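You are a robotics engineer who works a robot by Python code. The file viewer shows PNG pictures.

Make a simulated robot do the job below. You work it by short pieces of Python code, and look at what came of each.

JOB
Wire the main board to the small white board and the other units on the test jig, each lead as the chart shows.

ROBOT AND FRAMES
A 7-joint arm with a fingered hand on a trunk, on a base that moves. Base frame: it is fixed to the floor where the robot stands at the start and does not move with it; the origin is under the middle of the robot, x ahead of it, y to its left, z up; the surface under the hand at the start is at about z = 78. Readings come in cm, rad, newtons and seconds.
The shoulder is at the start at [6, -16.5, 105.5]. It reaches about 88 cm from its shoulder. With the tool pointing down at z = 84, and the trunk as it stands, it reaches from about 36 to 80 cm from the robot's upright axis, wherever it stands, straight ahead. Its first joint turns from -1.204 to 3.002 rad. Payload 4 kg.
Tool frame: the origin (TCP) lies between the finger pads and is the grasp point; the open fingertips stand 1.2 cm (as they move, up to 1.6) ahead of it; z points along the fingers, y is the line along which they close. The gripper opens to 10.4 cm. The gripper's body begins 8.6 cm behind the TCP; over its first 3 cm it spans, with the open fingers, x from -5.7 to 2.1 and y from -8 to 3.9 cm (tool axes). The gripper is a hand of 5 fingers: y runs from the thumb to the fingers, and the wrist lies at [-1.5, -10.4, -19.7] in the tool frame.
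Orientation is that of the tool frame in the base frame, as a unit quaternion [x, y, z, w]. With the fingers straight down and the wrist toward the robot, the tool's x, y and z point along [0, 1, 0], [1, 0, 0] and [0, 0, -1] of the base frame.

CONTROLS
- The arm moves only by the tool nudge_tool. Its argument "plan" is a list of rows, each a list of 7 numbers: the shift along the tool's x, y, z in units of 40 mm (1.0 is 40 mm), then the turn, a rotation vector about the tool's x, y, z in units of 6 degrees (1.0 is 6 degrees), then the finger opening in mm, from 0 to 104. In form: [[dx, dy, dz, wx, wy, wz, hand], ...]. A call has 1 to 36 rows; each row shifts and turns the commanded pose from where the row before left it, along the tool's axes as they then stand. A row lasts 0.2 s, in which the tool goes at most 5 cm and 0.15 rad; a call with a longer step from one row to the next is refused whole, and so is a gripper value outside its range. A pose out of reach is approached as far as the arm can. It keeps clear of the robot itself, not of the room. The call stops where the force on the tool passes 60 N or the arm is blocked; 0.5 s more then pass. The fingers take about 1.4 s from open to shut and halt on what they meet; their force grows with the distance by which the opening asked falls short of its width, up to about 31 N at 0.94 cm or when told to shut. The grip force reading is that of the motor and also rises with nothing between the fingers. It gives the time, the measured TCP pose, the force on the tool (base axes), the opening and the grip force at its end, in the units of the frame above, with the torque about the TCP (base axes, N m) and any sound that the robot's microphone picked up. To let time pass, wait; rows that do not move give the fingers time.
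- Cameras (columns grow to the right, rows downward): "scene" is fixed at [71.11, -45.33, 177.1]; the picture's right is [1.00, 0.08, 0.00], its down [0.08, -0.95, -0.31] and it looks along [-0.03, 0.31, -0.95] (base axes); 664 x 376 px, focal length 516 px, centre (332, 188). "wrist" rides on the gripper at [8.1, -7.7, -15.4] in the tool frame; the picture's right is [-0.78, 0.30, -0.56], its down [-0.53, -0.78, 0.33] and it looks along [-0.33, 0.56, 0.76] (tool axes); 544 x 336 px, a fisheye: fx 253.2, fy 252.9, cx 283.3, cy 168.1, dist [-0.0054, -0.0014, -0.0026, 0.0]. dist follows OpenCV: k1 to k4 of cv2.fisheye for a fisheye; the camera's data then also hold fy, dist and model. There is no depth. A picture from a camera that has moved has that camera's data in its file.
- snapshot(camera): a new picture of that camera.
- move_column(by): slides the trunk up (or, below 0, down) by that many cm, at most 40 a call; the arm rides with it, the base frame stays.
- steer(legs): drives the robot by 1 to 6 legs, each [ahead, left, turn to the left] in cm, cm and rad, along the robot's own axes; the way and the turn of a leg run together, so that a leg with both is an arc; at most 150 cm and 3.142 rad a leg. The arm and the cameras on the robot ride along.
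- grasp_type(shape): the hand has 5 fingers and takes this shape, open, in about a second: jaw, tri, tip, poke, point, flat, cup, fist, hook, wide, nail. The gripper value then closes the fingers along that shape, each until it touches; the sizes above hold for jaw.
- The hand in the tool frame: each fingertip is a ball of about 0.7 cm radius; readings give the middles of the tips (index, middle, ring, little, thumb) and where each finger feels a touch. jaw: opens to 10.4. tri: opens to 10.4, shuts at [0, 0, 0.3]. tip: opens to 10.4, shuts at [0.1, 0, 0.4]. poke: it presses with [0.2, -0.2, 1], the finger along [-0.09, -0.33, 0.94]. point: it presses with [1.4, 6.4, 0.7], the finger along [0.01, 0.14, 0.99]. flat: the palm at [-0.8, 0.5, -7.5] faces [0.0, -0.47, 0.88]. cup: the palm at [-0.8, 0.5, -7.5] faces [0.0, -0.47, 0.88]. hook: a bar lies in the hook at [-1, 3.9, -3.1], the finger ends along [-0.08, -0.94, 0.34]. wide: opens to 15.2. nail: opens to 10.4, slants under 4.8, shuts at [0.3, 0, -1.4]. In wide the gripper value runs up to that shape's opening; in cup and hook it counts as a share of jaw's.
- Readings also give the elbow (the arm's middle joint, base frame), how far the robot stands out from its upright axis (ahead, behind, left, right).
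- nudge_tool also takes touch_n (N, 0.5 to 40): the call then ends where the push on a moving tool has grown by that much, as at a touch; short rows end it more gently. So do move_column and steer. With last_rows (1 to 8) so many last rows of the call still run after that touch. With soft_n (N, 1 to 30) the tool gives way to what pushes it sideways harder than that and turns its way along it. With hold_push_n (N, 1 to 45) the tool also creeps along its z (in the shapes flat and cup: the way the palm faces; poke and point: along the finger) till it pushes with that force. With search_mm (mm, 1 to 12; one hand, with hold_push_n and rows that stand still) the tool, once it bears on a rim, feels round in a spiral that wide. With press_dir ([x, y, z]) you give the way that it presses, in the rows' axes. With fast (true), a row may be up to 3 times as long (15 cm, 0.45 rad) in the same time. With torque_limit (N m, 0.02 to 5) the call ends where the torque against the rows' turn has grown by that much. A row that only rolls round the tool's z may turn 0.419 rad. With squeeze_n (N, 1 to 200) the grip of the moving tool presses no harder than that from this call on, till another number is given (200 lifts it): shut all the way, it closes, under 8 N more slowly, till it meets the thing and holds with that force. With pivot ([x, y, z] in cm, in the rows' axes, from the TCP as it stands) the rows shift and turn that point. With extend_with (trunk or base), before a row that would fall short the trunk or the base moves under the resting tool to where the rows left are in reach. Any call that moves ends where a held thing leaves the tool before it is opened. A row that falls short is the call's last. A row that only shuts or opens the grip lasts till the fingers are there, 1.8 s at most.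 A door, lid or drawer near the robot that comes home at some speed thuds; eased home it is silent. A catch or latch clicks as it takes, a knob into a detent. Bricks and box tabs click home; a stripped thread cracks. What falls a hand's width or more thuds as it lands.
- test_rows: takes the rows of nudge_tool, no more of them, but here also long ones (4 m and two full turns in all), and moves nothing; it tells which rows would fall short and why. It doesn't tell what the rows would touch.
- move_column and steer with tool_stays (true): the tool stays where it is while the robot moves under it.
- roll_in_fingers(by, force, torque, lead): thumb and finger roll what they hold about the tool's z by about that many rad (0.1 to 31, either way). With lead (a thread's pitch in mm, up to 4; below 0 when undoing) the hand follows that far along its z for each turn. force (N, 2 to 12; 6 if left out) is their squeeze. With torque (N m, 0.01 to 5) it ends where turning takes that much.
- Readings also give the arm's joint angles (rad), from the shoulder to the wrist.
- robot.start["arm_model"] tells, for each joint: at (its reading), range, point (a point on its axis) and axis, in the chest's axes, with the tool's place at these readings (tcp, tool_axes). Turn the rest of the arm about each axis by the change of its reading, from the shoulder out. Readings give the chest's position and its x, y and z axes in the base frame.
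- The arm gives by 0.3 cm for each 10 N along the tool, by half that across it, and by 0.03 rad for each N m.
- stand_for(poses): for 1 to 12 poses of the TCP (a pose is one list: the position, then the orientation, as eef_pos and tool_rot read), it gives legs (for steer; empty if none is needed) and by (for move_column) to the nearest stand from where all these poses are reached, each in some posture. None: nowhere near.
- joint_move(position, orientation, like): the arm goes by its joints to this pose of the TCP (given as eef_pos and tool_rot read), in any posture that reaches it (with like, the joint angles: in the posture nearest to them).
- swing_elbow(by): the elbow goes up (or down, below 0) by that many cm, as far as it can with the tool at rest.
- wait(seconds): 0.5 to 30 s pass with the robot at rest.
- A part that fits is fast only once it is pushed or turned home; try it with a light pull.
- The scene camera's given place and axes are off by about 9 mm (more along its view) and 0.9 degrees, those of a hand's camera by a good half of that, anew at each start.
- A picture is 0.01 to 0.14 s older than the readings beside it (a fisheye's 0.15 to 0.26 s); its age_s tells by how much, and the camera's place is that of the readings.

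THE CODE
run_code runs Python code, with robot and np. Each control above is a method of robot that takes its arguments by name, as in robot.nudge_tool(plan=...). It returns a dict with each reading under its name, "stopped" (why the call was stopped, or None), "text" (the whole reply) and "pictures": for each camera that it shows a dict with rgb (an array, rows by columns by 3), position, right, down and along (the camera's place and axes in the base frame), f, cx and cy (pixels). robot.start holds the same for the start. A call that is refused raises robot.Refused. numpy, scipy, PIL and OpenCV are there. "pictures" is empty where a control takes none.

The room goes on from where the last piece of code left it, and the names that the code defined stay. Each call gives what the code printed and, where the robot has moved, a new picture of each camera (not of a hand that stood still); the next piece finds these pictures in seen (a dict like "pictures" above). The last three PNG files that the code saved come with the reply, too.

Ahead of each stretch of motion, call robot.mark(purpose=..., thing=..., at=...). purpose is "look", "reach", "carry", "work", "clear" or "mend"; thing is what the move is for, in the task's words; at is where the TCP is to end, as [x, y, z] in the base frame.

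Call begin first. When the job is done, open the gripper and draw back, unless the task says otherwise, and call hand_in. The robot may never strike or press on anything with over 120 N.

Request:
begin()

```text
The code runs in /workdir/runs/start0.
t: 0.0
eef_pos: [62.69, -2.5, 107.24]
tool_rot: [0.706, 0.708, -0.001, -0.001]
wrist_force: [0.0, 0.3, 0.3]
wrist_torque: [0.0, 0.02, 0.02]
finger_gap: 10.35
grip_force: 0.1
shape: jaw
fingertips: [[0.59, 5.85, 0.34], [-1.12, 5.89, 0.43], [-2.84, 5.88, -0.02], [-4.29, 5.78, -1.87], [-0.01, -5.98, 0.16]]
joint angles: [1.543, 0.276, -0.82, 1.447, 0.815, -1.908, 0.782]
elbow: [39.03, -24.64, 106.14]
trunk travel left (down, up): [-55.0, 36.0]
robot x, y, heading: [0.07, 0.06, -0.0]
stands out: [70.2, 24.0, 24.0, 32.4]
chest position: [0.32, -0.23, 105.44]
chest axes: [[1.0, 0.0, -0.0032], [0.0, 1.0, 0.0016], [0.0032, -0.0016, 1.0]]
at 0 s; pictures: scene, wrist
```

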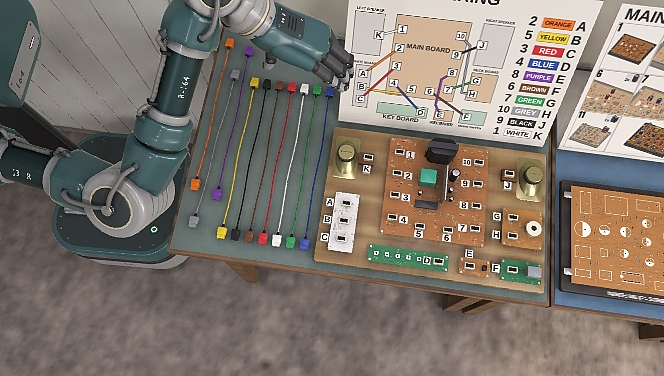

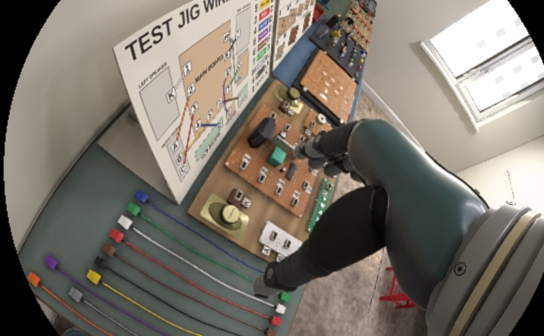

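```python
from PIL import Image
import cv2, os
print(os.getcwd(), os.listdir('.'))
print({k:v for k,v in robot.start.items() if k not in ('pictures','text')})
for n,p in robot.start['pictures'].items():
    print(n,{k:v for k,v in p.items() if k!='rgb'})
def up(img,box,s,name):
    x0,y0,x1,y1=box
    c=img[y0:y1,x0:x1]
    c=cv2.resize(c,None,fx=s,fy=s,interpolation=cv2.INTER_CUBIC)
    Image.fromarray(c).save(name)
S=robot.start['pictures']['scene']['rgb']
up(S,(330,0,610,140),5,'chart.png')
up(S,(310,120,560,300),6,'jig.png')
up(S,(170,25,350,270),5,'leads.png')
print([m for m in dir(robot) if not m.startswith('_')])
```

```text
/workdir/runs/start0 ['now.json', '.link', '.new', '.mark', '.shown', 'printed.txt', 'pics']
{'stopped': None, 't': 0.0, 'eef_pos': [62.69, -2.5, 107.24], 'tool_rot': [0.706, 0.708, -0.001, -0.001], 'wrist_force': [0.0, 0.3, 0.3], 'wrist_torque': [0.0, 0.02, 0.02], 'finger_gap': 10.35, 'grip_force': 0.1, 'shape': 'jaw', 'fingertips': [[0.59, 5.85, 0.34], [-1.12, 5.89, 0.43], [-2.84, 5.88, -0.02], [-4.29, 5.78, -1.87], [-0.01, -5.98, 0.16]], 'joint angles': [1.543, 0.276, -0.82, 1.447, 0.815, -1.908, 0.782], 'elbow': [39.03, -24.64, 106.14], 'trunk travel left (down, up)': [-55.0, 36.0], 'robot x, y, heading': [0.07, 0.06, -0.0], 'stands out': [70.2, 24.0, 24.0, 32.4], 'chest position': [0.32, -0.23, 105.44], 'chest axes': [[1.0, 0.0, -0.0032], [0.0, 1.0, 0.0016], [0.0032, -0.0016, 1.0]], 'arm_model': {'at': [1.54339, 0.27541, -0.821, 1.44653, 0.81437, -1.90747, 0.78138], 'range': [[-1.15192, 2.96706], [-0.40143, 2.56563], [-2.56563, 2.56563], [0.03491, 2.51327], [-2.86234, 2.86234], [-2.00713, 2.00713], [-3.00197, 3.00197]], 'point': [[5.66, -9.33, 0.02], [5.66, -16.33, 0.04], [15.47, -19.11, -0.2], [38.8, -24.17, 0.61], [44.06, -18.07, 7.23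], [51.31, -3.57, 21.75], [54.65, -3.58, 17.38]], 'axis': [[0.0, -1.0, 0.0016], [-0.0242, -0.0016, -0.9997], [0.962, -0.2721, -0.0228], [-0.1676, -0.6546, 0.7371], [0.3332, 0.6661, 0.6673], [0.5598, -0.7092, 0.4285], [0.6061, -0.0022, -0.7954]], 'slides': [False, False, False, False, False, False, False], 'tcp': [61.86, -2.12, 2.08], 'tool_axes': [[0.0005, 1.0, -0.0024], [1.0, -0.0005, 0.0053], [0.0053, -0.0024, -1.0]]}}
scene {'position': array([ 71.11, -45.33, 177.1 ]), 'right': array([0.9965, 0.0838, 0.    ]), 'down': array([ 0.0797, -0.9469, -0.3115]), 'along': array([-0.0261,  0.3104, -0.9502]), 'f': 516.5, 'cx': 332.0, 'cy': 188.0, 'age_s': 0.129}
wrist {'position': array([ 54.68,   5.68, 122.61]), 'right': array([ 0.297 , -0.776 ,  0.5565]), 'down': array([-0.7775, -0.5349, -0.3308]), 'along': array([ 0.5543, -0.3345, -0.7621]), 'f': 253.2, 'cx': 283.3, 'cy': 168.1, 'fy': 252.9, 'dist': array([-0.0054, -0.0014, -0.0026,  0.    ]), 'model': 'fisheye', 'age_s': 0.244}
['Refused', 'start']
at 0 s; pictures: chart.png, jig.png, leads.png
```

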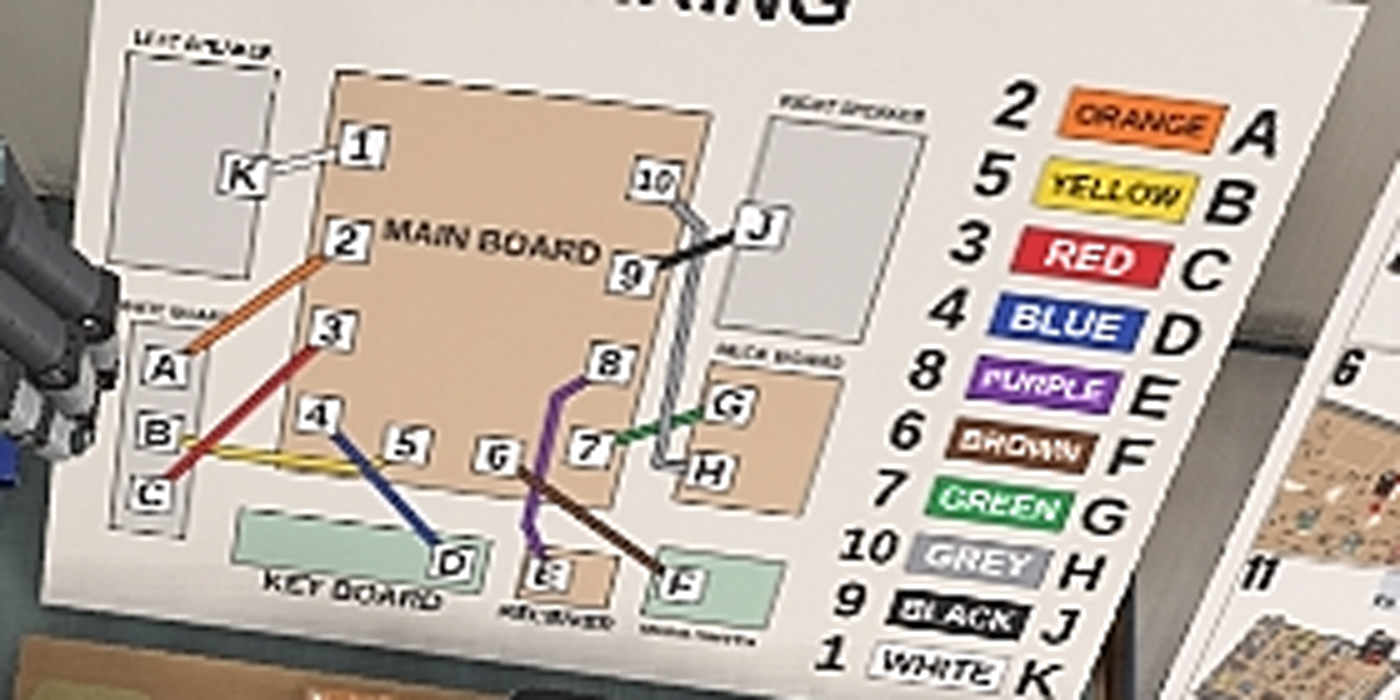

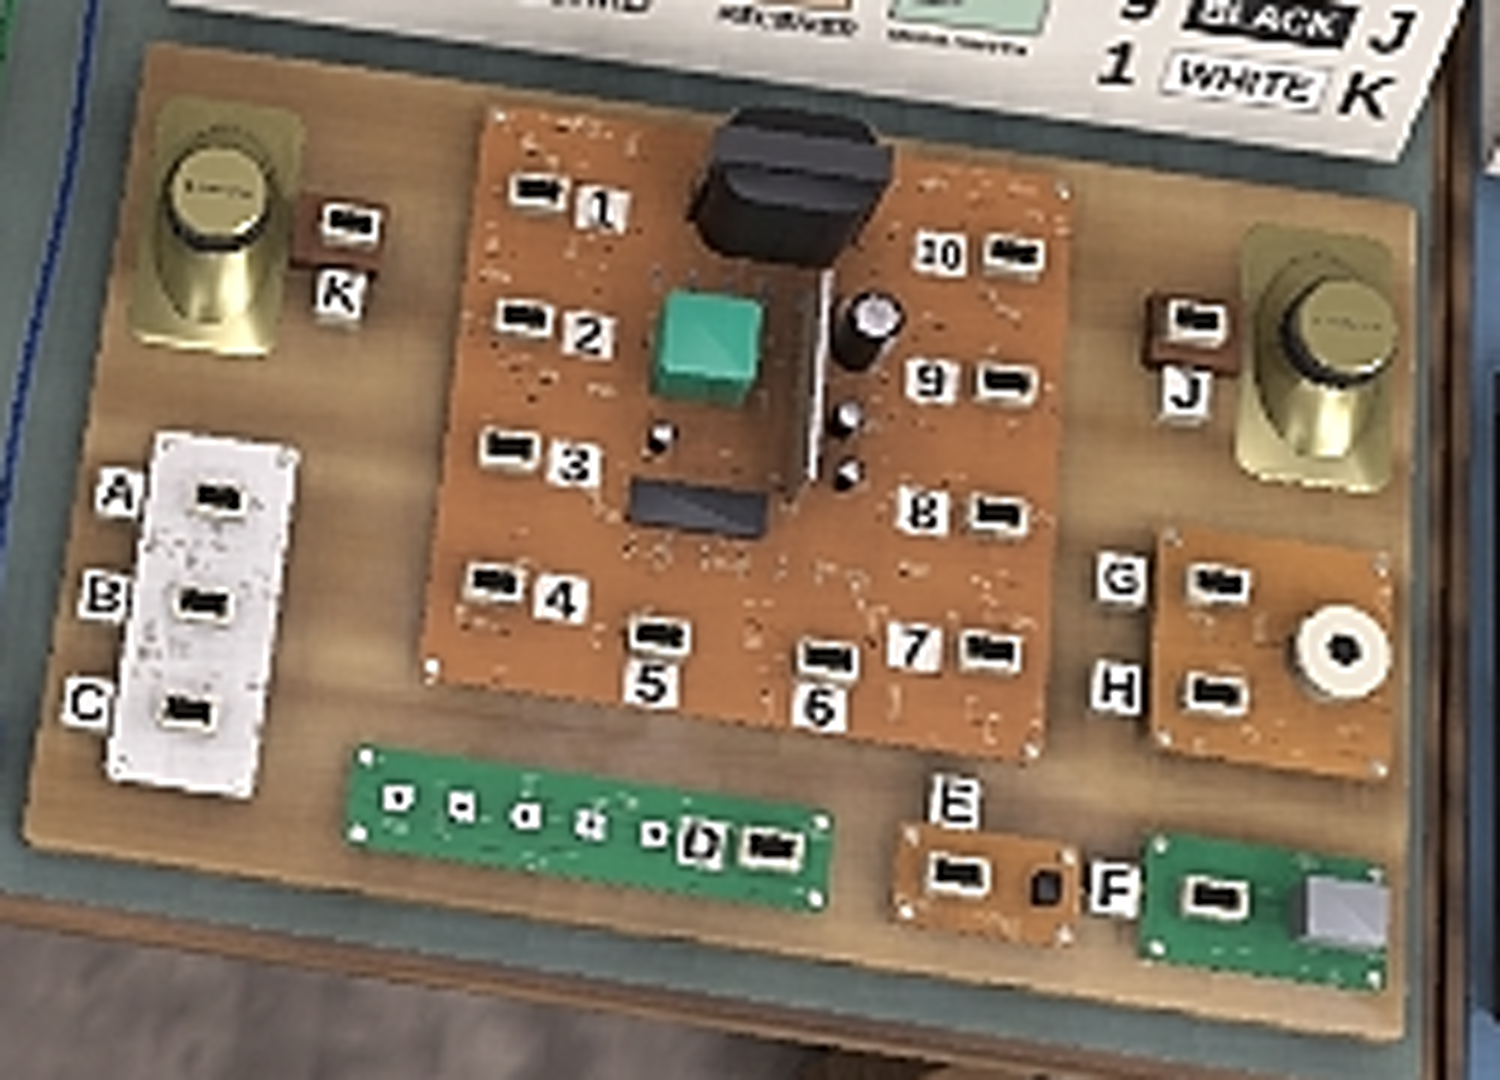

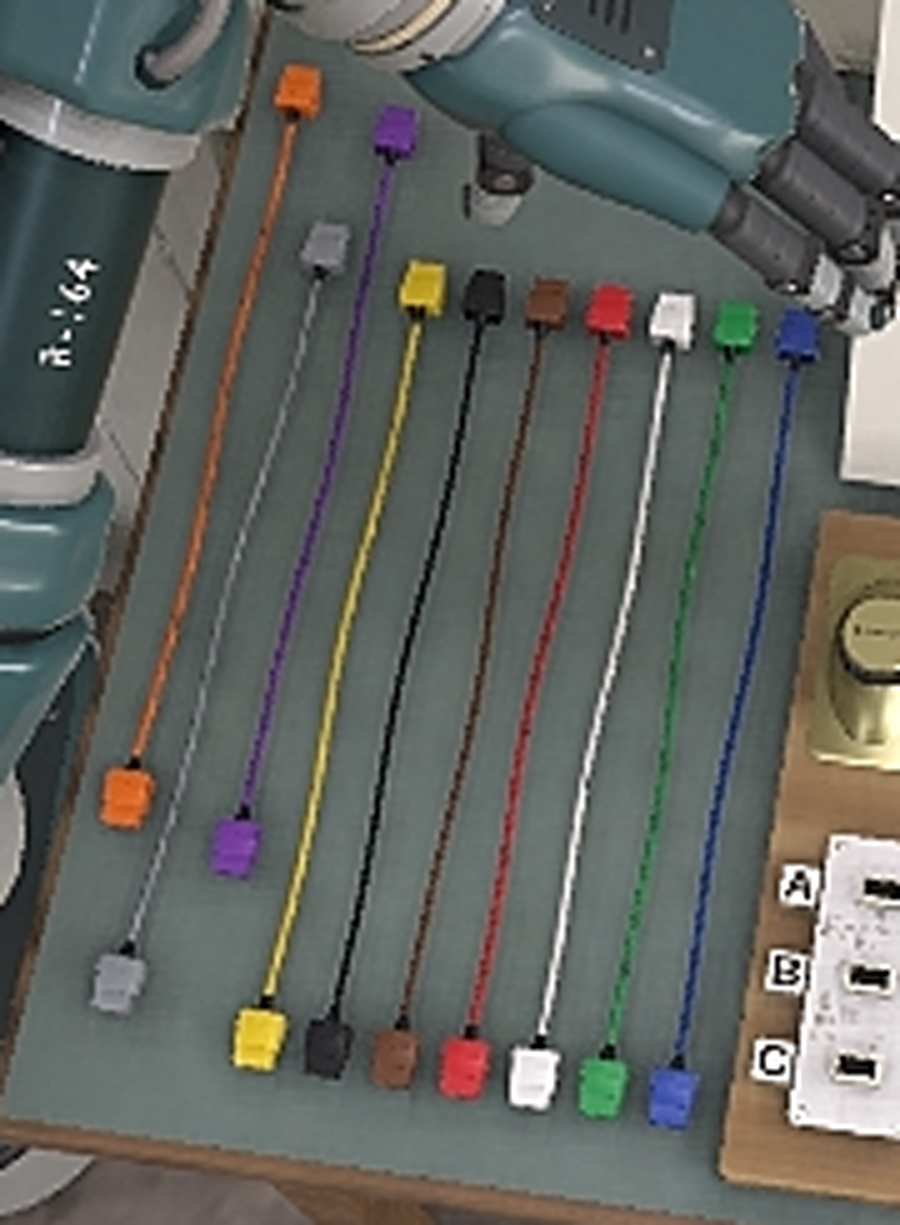

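```python
from scipy.spatial.transform import Rotation as R
def ray(p,u,v):
    if p.get('model')=='fisheye':
        K=np.array([[p['f'],0,p['cx']],[0,p['fy'],p['cy']],[0,0,1]])
        x=(u-p['cx'])/p['f']; y=(v-p['cy'])/p['fy']
        td=np.hypot(x,y); th=td
        k=p['dist']
        for _ in range(10):
            th=td/(1+k[0]*th**2+k[1]*th**4+k[2]*th**6+k[3]*th**8)
        s=np.sin(th)/max(td,1e-9)
        d=p['right']*x*s+p['down']*y*s+p['along']*np.cos(th)
    else:
        d=p['right']*(u-p['cx'])/p['f']+p['down']*(v-p['cy'])/p['f']+p['along']
    return d/np.linalg.norm(d)
def onz(p,u,v,z):
    d=ray(p,u,v); o=np.array(p['position'])
    return o+d*(z-o[2])/d[2]
def proj(p,X):
    X=np.asarray(X,float); d=X-np.array(p['position'])
    x=d@p['right']; y=d@p['down']; z=d@p['along']
    if p.get('model')=='fisheye':
        r=np.hypot(x,y); th=np.arctan2(r,z); k=p['dist']
        td=th*(1+k[0]*th**2+k[1]*th**4+k[2]*th**6+k[3]*th**8)
        s=td/np.maximum(r,1e-9)
        return np.stack([p['cx']+p['f']*x*s,p['cy']+p['fy']*y*s],-1)
    return np.stack([p['cx']+p['f']*x/z,p['cy']+p['f']*y/z],-1)
def ortho(p,x0,x1,y0,y1,z,ppc=20):
    xs=np.arange(x0,x1,1/ppc); ys=np.arange(y1,y0,-1/ppc)
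    X,Y=np.meshgrid(xs,ys); P=np.stack([X,Y,np.full_like(X,z)],-1)
    uv=proj(p,P).astype(np.float32)
    return cv2.remap(p['rgb'],uv[...,0],uv[...,1],cv2.INTER_CUBIC)
def grid(img,x0,x1,y0,y1,ppc,step=5):
    img=img.copy()
    for x in np.arange(np.ceil(x0/step)*step,x1,step):
        c=int((x-x0)*ppc); cv2.line(img,(c,0),(c,12),(255,255,0),1); cv2.putText(img,'%g'%x,(c+2,22),0,0.45,(255,255,0),1)
    for y in np.arange(np.ceil(y0/step)*step,y1,step):
        r=int((y1-y)*ppc); cv2.line(img,(0,r),(12,r),(255,255,0),1); cv2.putText(img,'%g'%y,(14,r+4),0,0.45,(255,255,0),1)
    return img
P0=robot.start['pictures']
o=ortho(P0['scene'],35,120,-40,25,78,16); Image.fromarray(grid(o,35,120,-40,25,16)).save('o1.png')
o=ortho(P0['wrist'],35,120,-40,25,78,16); Image.fromarray(grid(o,35,120,-40,25,16)).save('o2.png')
up(P0['wrist']['rgb'],(0,150,340,336),5,'w.png')
```

```text
at 0 s; pictures: o1.png, o2.png, w.png
```

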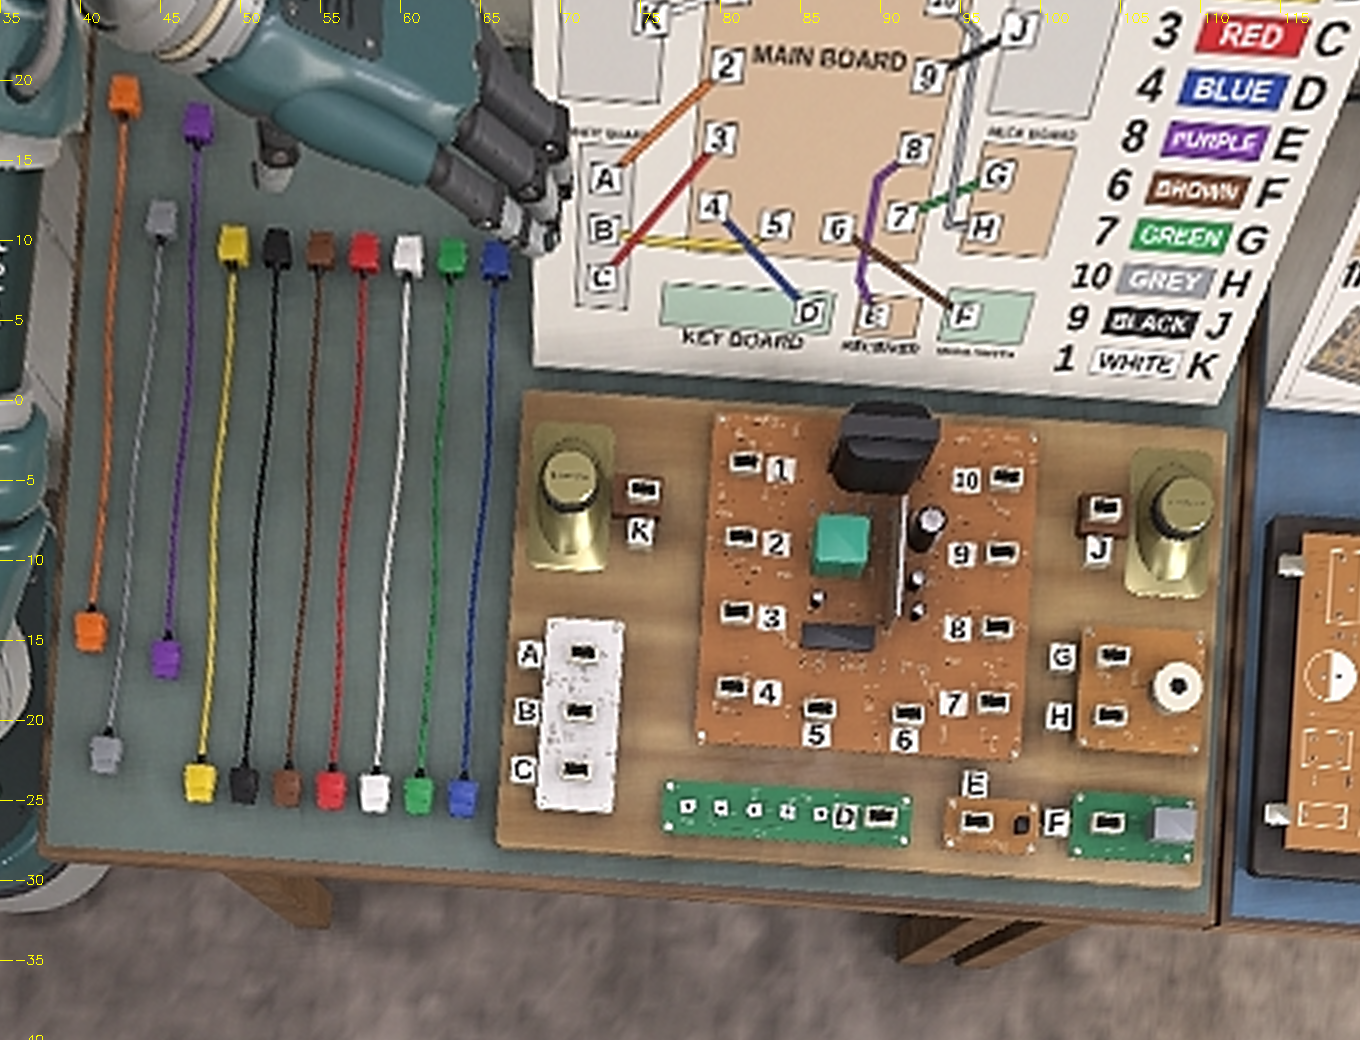

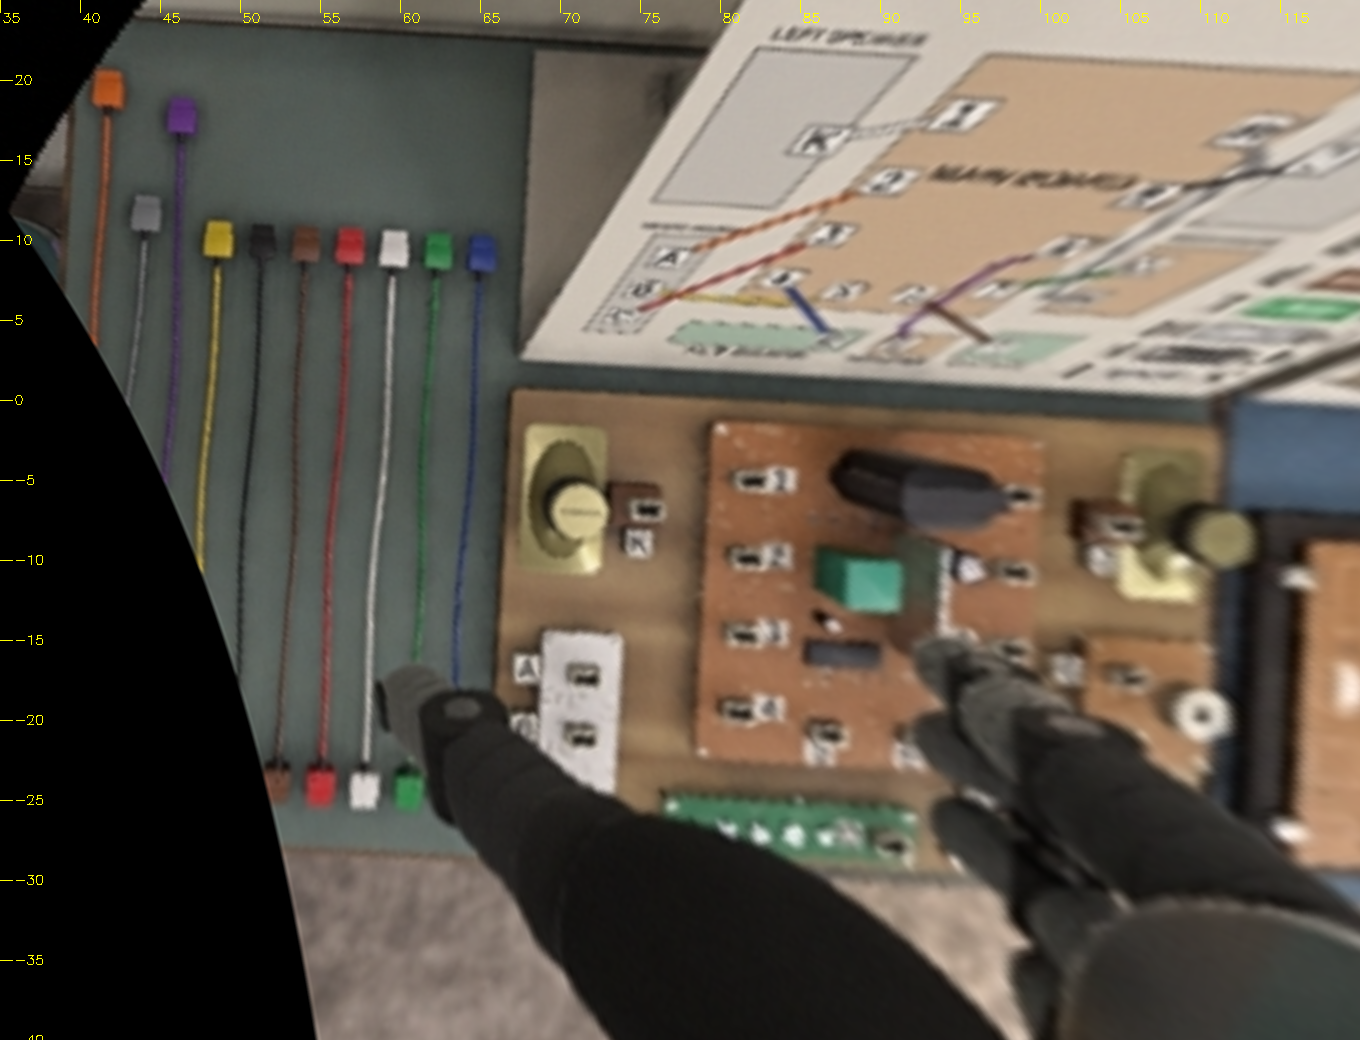

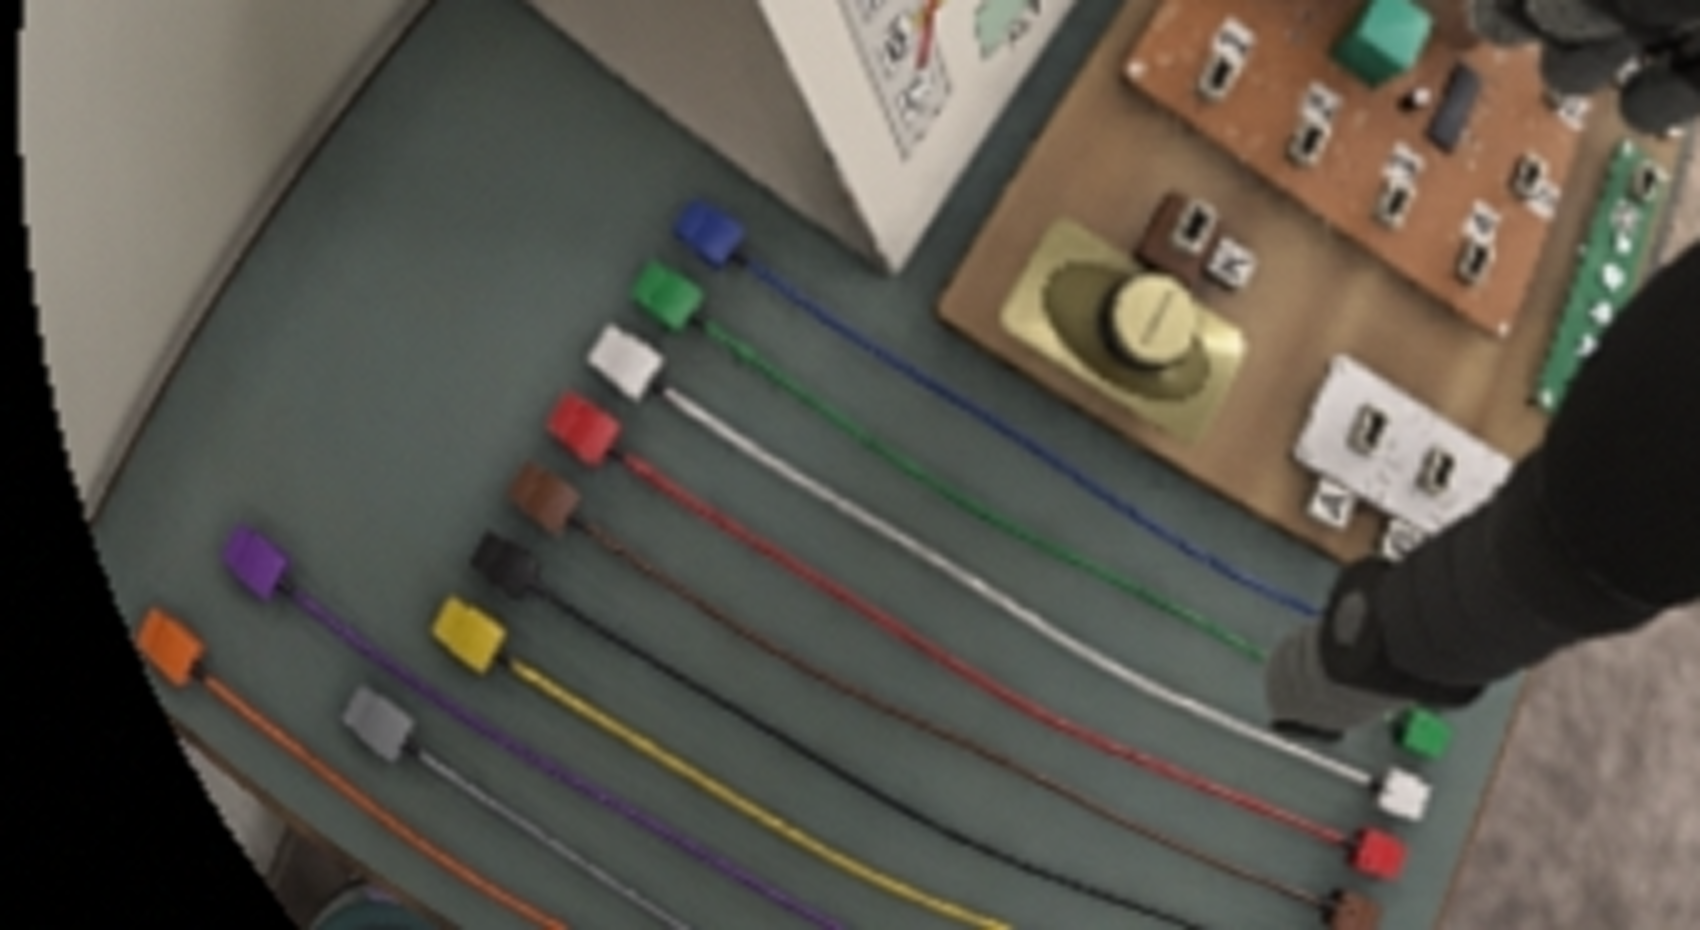

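```python
def snap(cam,n=6):
    ps=[robot.snapshot(camera=cam)['pictures'][cam] for _ in range(n)]
    p=dict(ps[0]); p['rgb']=np.clip(np.mean([q['rgb'].astype(float) for q in ps],0)+0.5,0,255).astype(np.uint8)
    p['sd']=np.std([q['rgb'].astype(float) for q in ps],0).mean()
    return p
S0=snap('scene',8); W0=snap('wrist',8)
print(S0['sd'],W0['sd'])
def up(img,box,s,name=None,gam=1.0):
    x0,y0,x1,y1=[int(v) for v in box]
    c=img[max(y0,0):y1,max(x0,0):x1]
    c=cv2.resize(c,None,fx=s,fy=s,interpolation=cv2.INTER_LANCZOS4)
    if gam!=1: c=(255*(c/255.)**gam).astype(np.uint8)
    if name: Image.fromarray(c).save(name)
    return c
a=up(S0['rgb'],(245,72,340,105),16); b=up(S0['rgb'],(215,218,310,256),16)
Image.fromarray(np.vstack([a,b])).save('a.png')
up(W0['rgb'],(80,180,165,295),12,'b.png',0.7)
up(W0['rgb'],(225,215,305,336),10,'c.png',0.7)
```

```text
0.691150002836221 6.742707772640965
at 0 s; pictures: a.png, b.png, c.png
```

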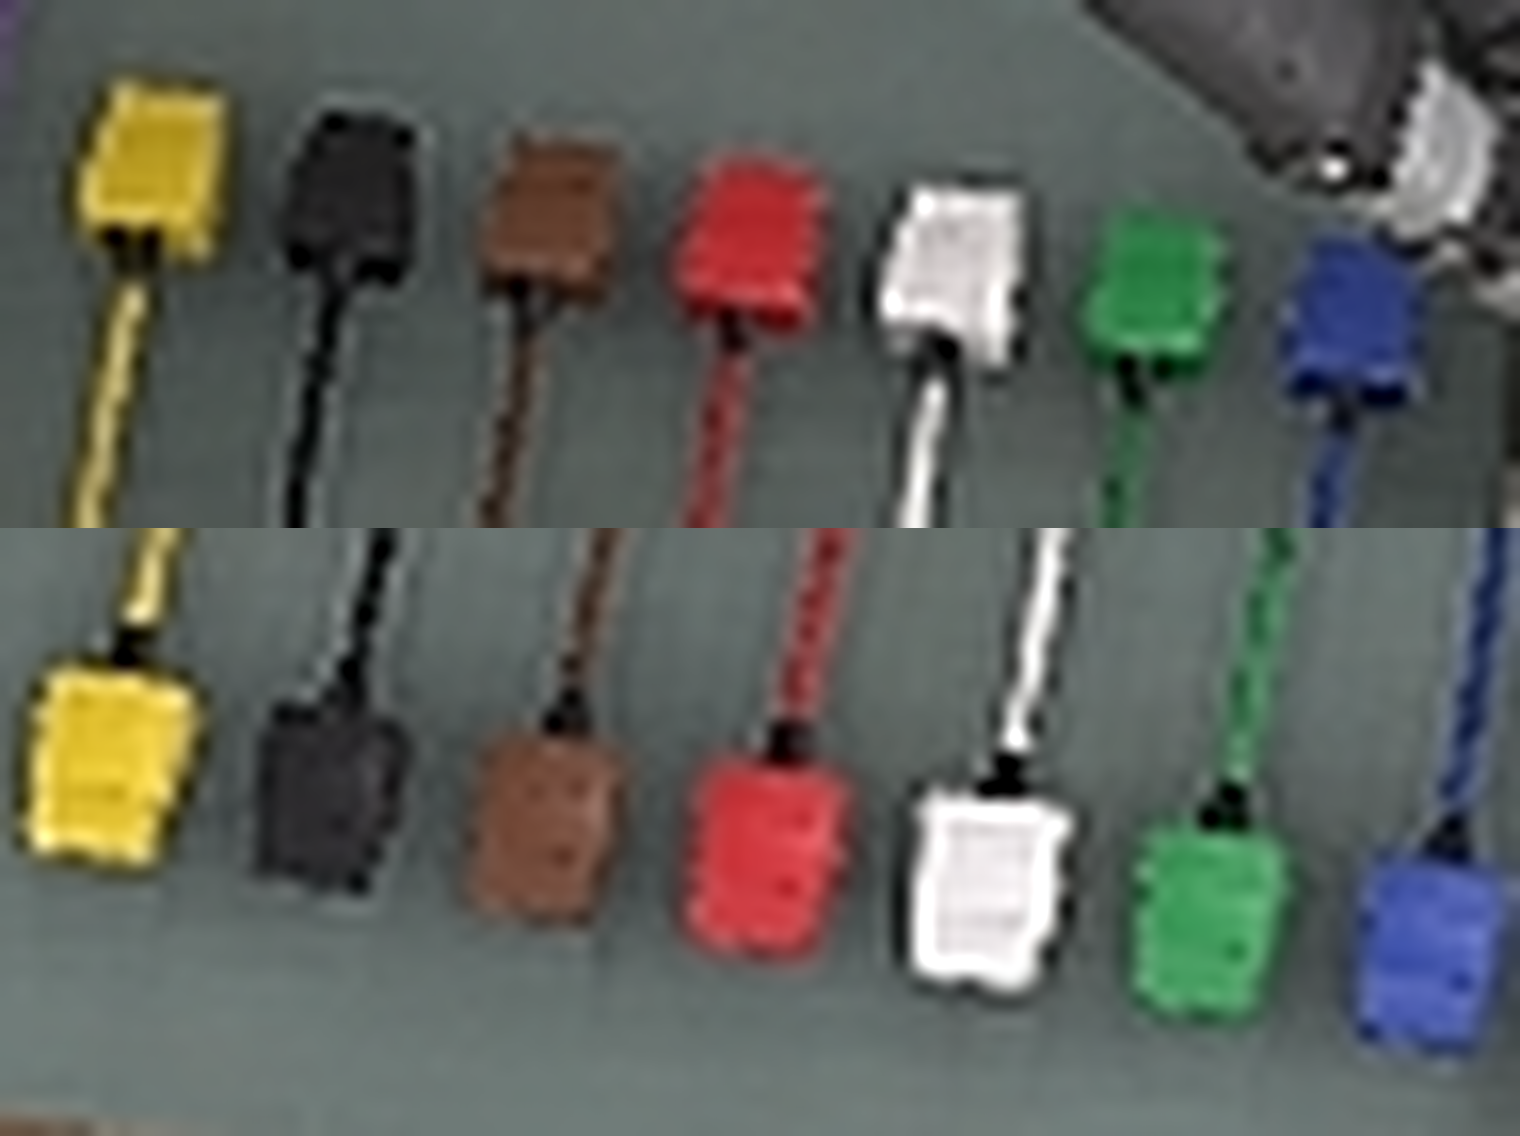

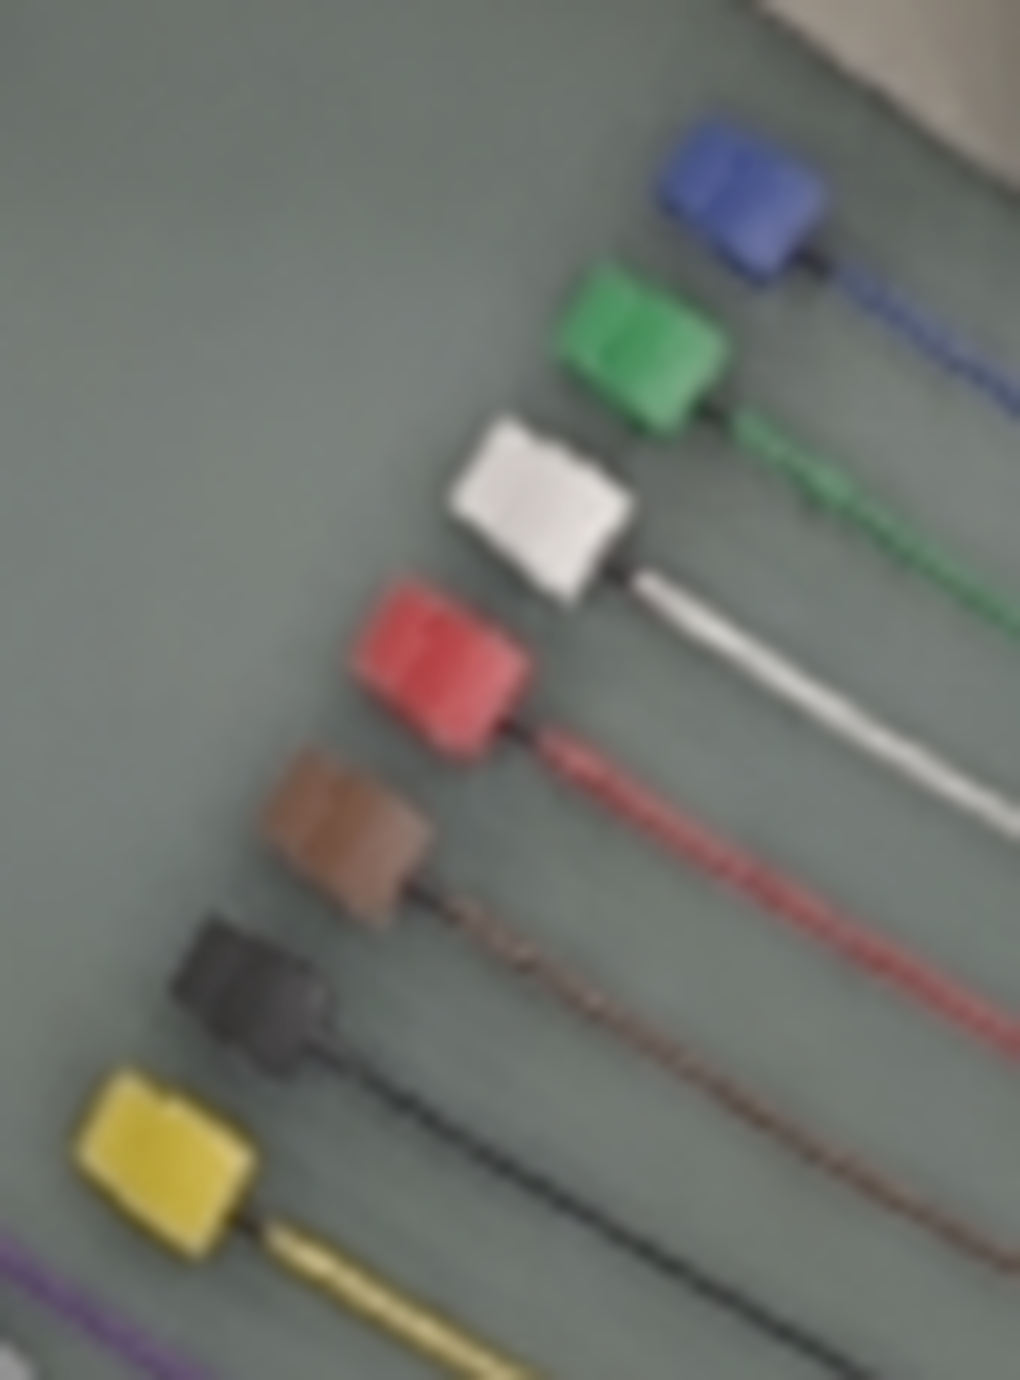

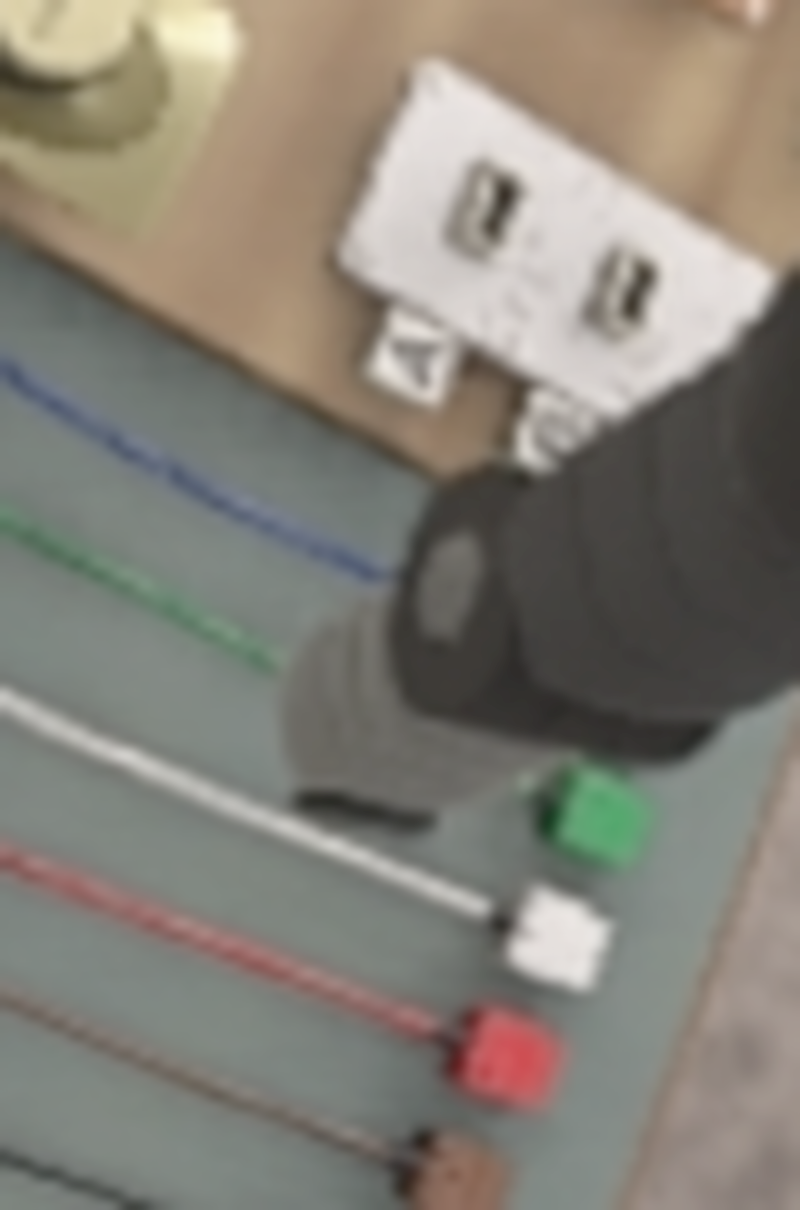

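```python
import time
print(os.listdir('pics')[:10], os.cpu_count())
a=up(S0['rgb'],(310,120,440,290),8,'a.png')
b=up(S0['rgb'],(420,120,555,300),8,'b.png')
up(W0['rgb'],(0,0,544,336),3,'c.png',0.7)
```

```text
['001_scene.png', '016_wrist.json', '009_scene.png', '000_scene.png', '006_scene.png', '009_scene.json', '002_scene.png', '007_scene.png', '010_wrist.png', '000_wrist.json'] 2
at 0 s; pictures: a.png, b.png, c.png
```

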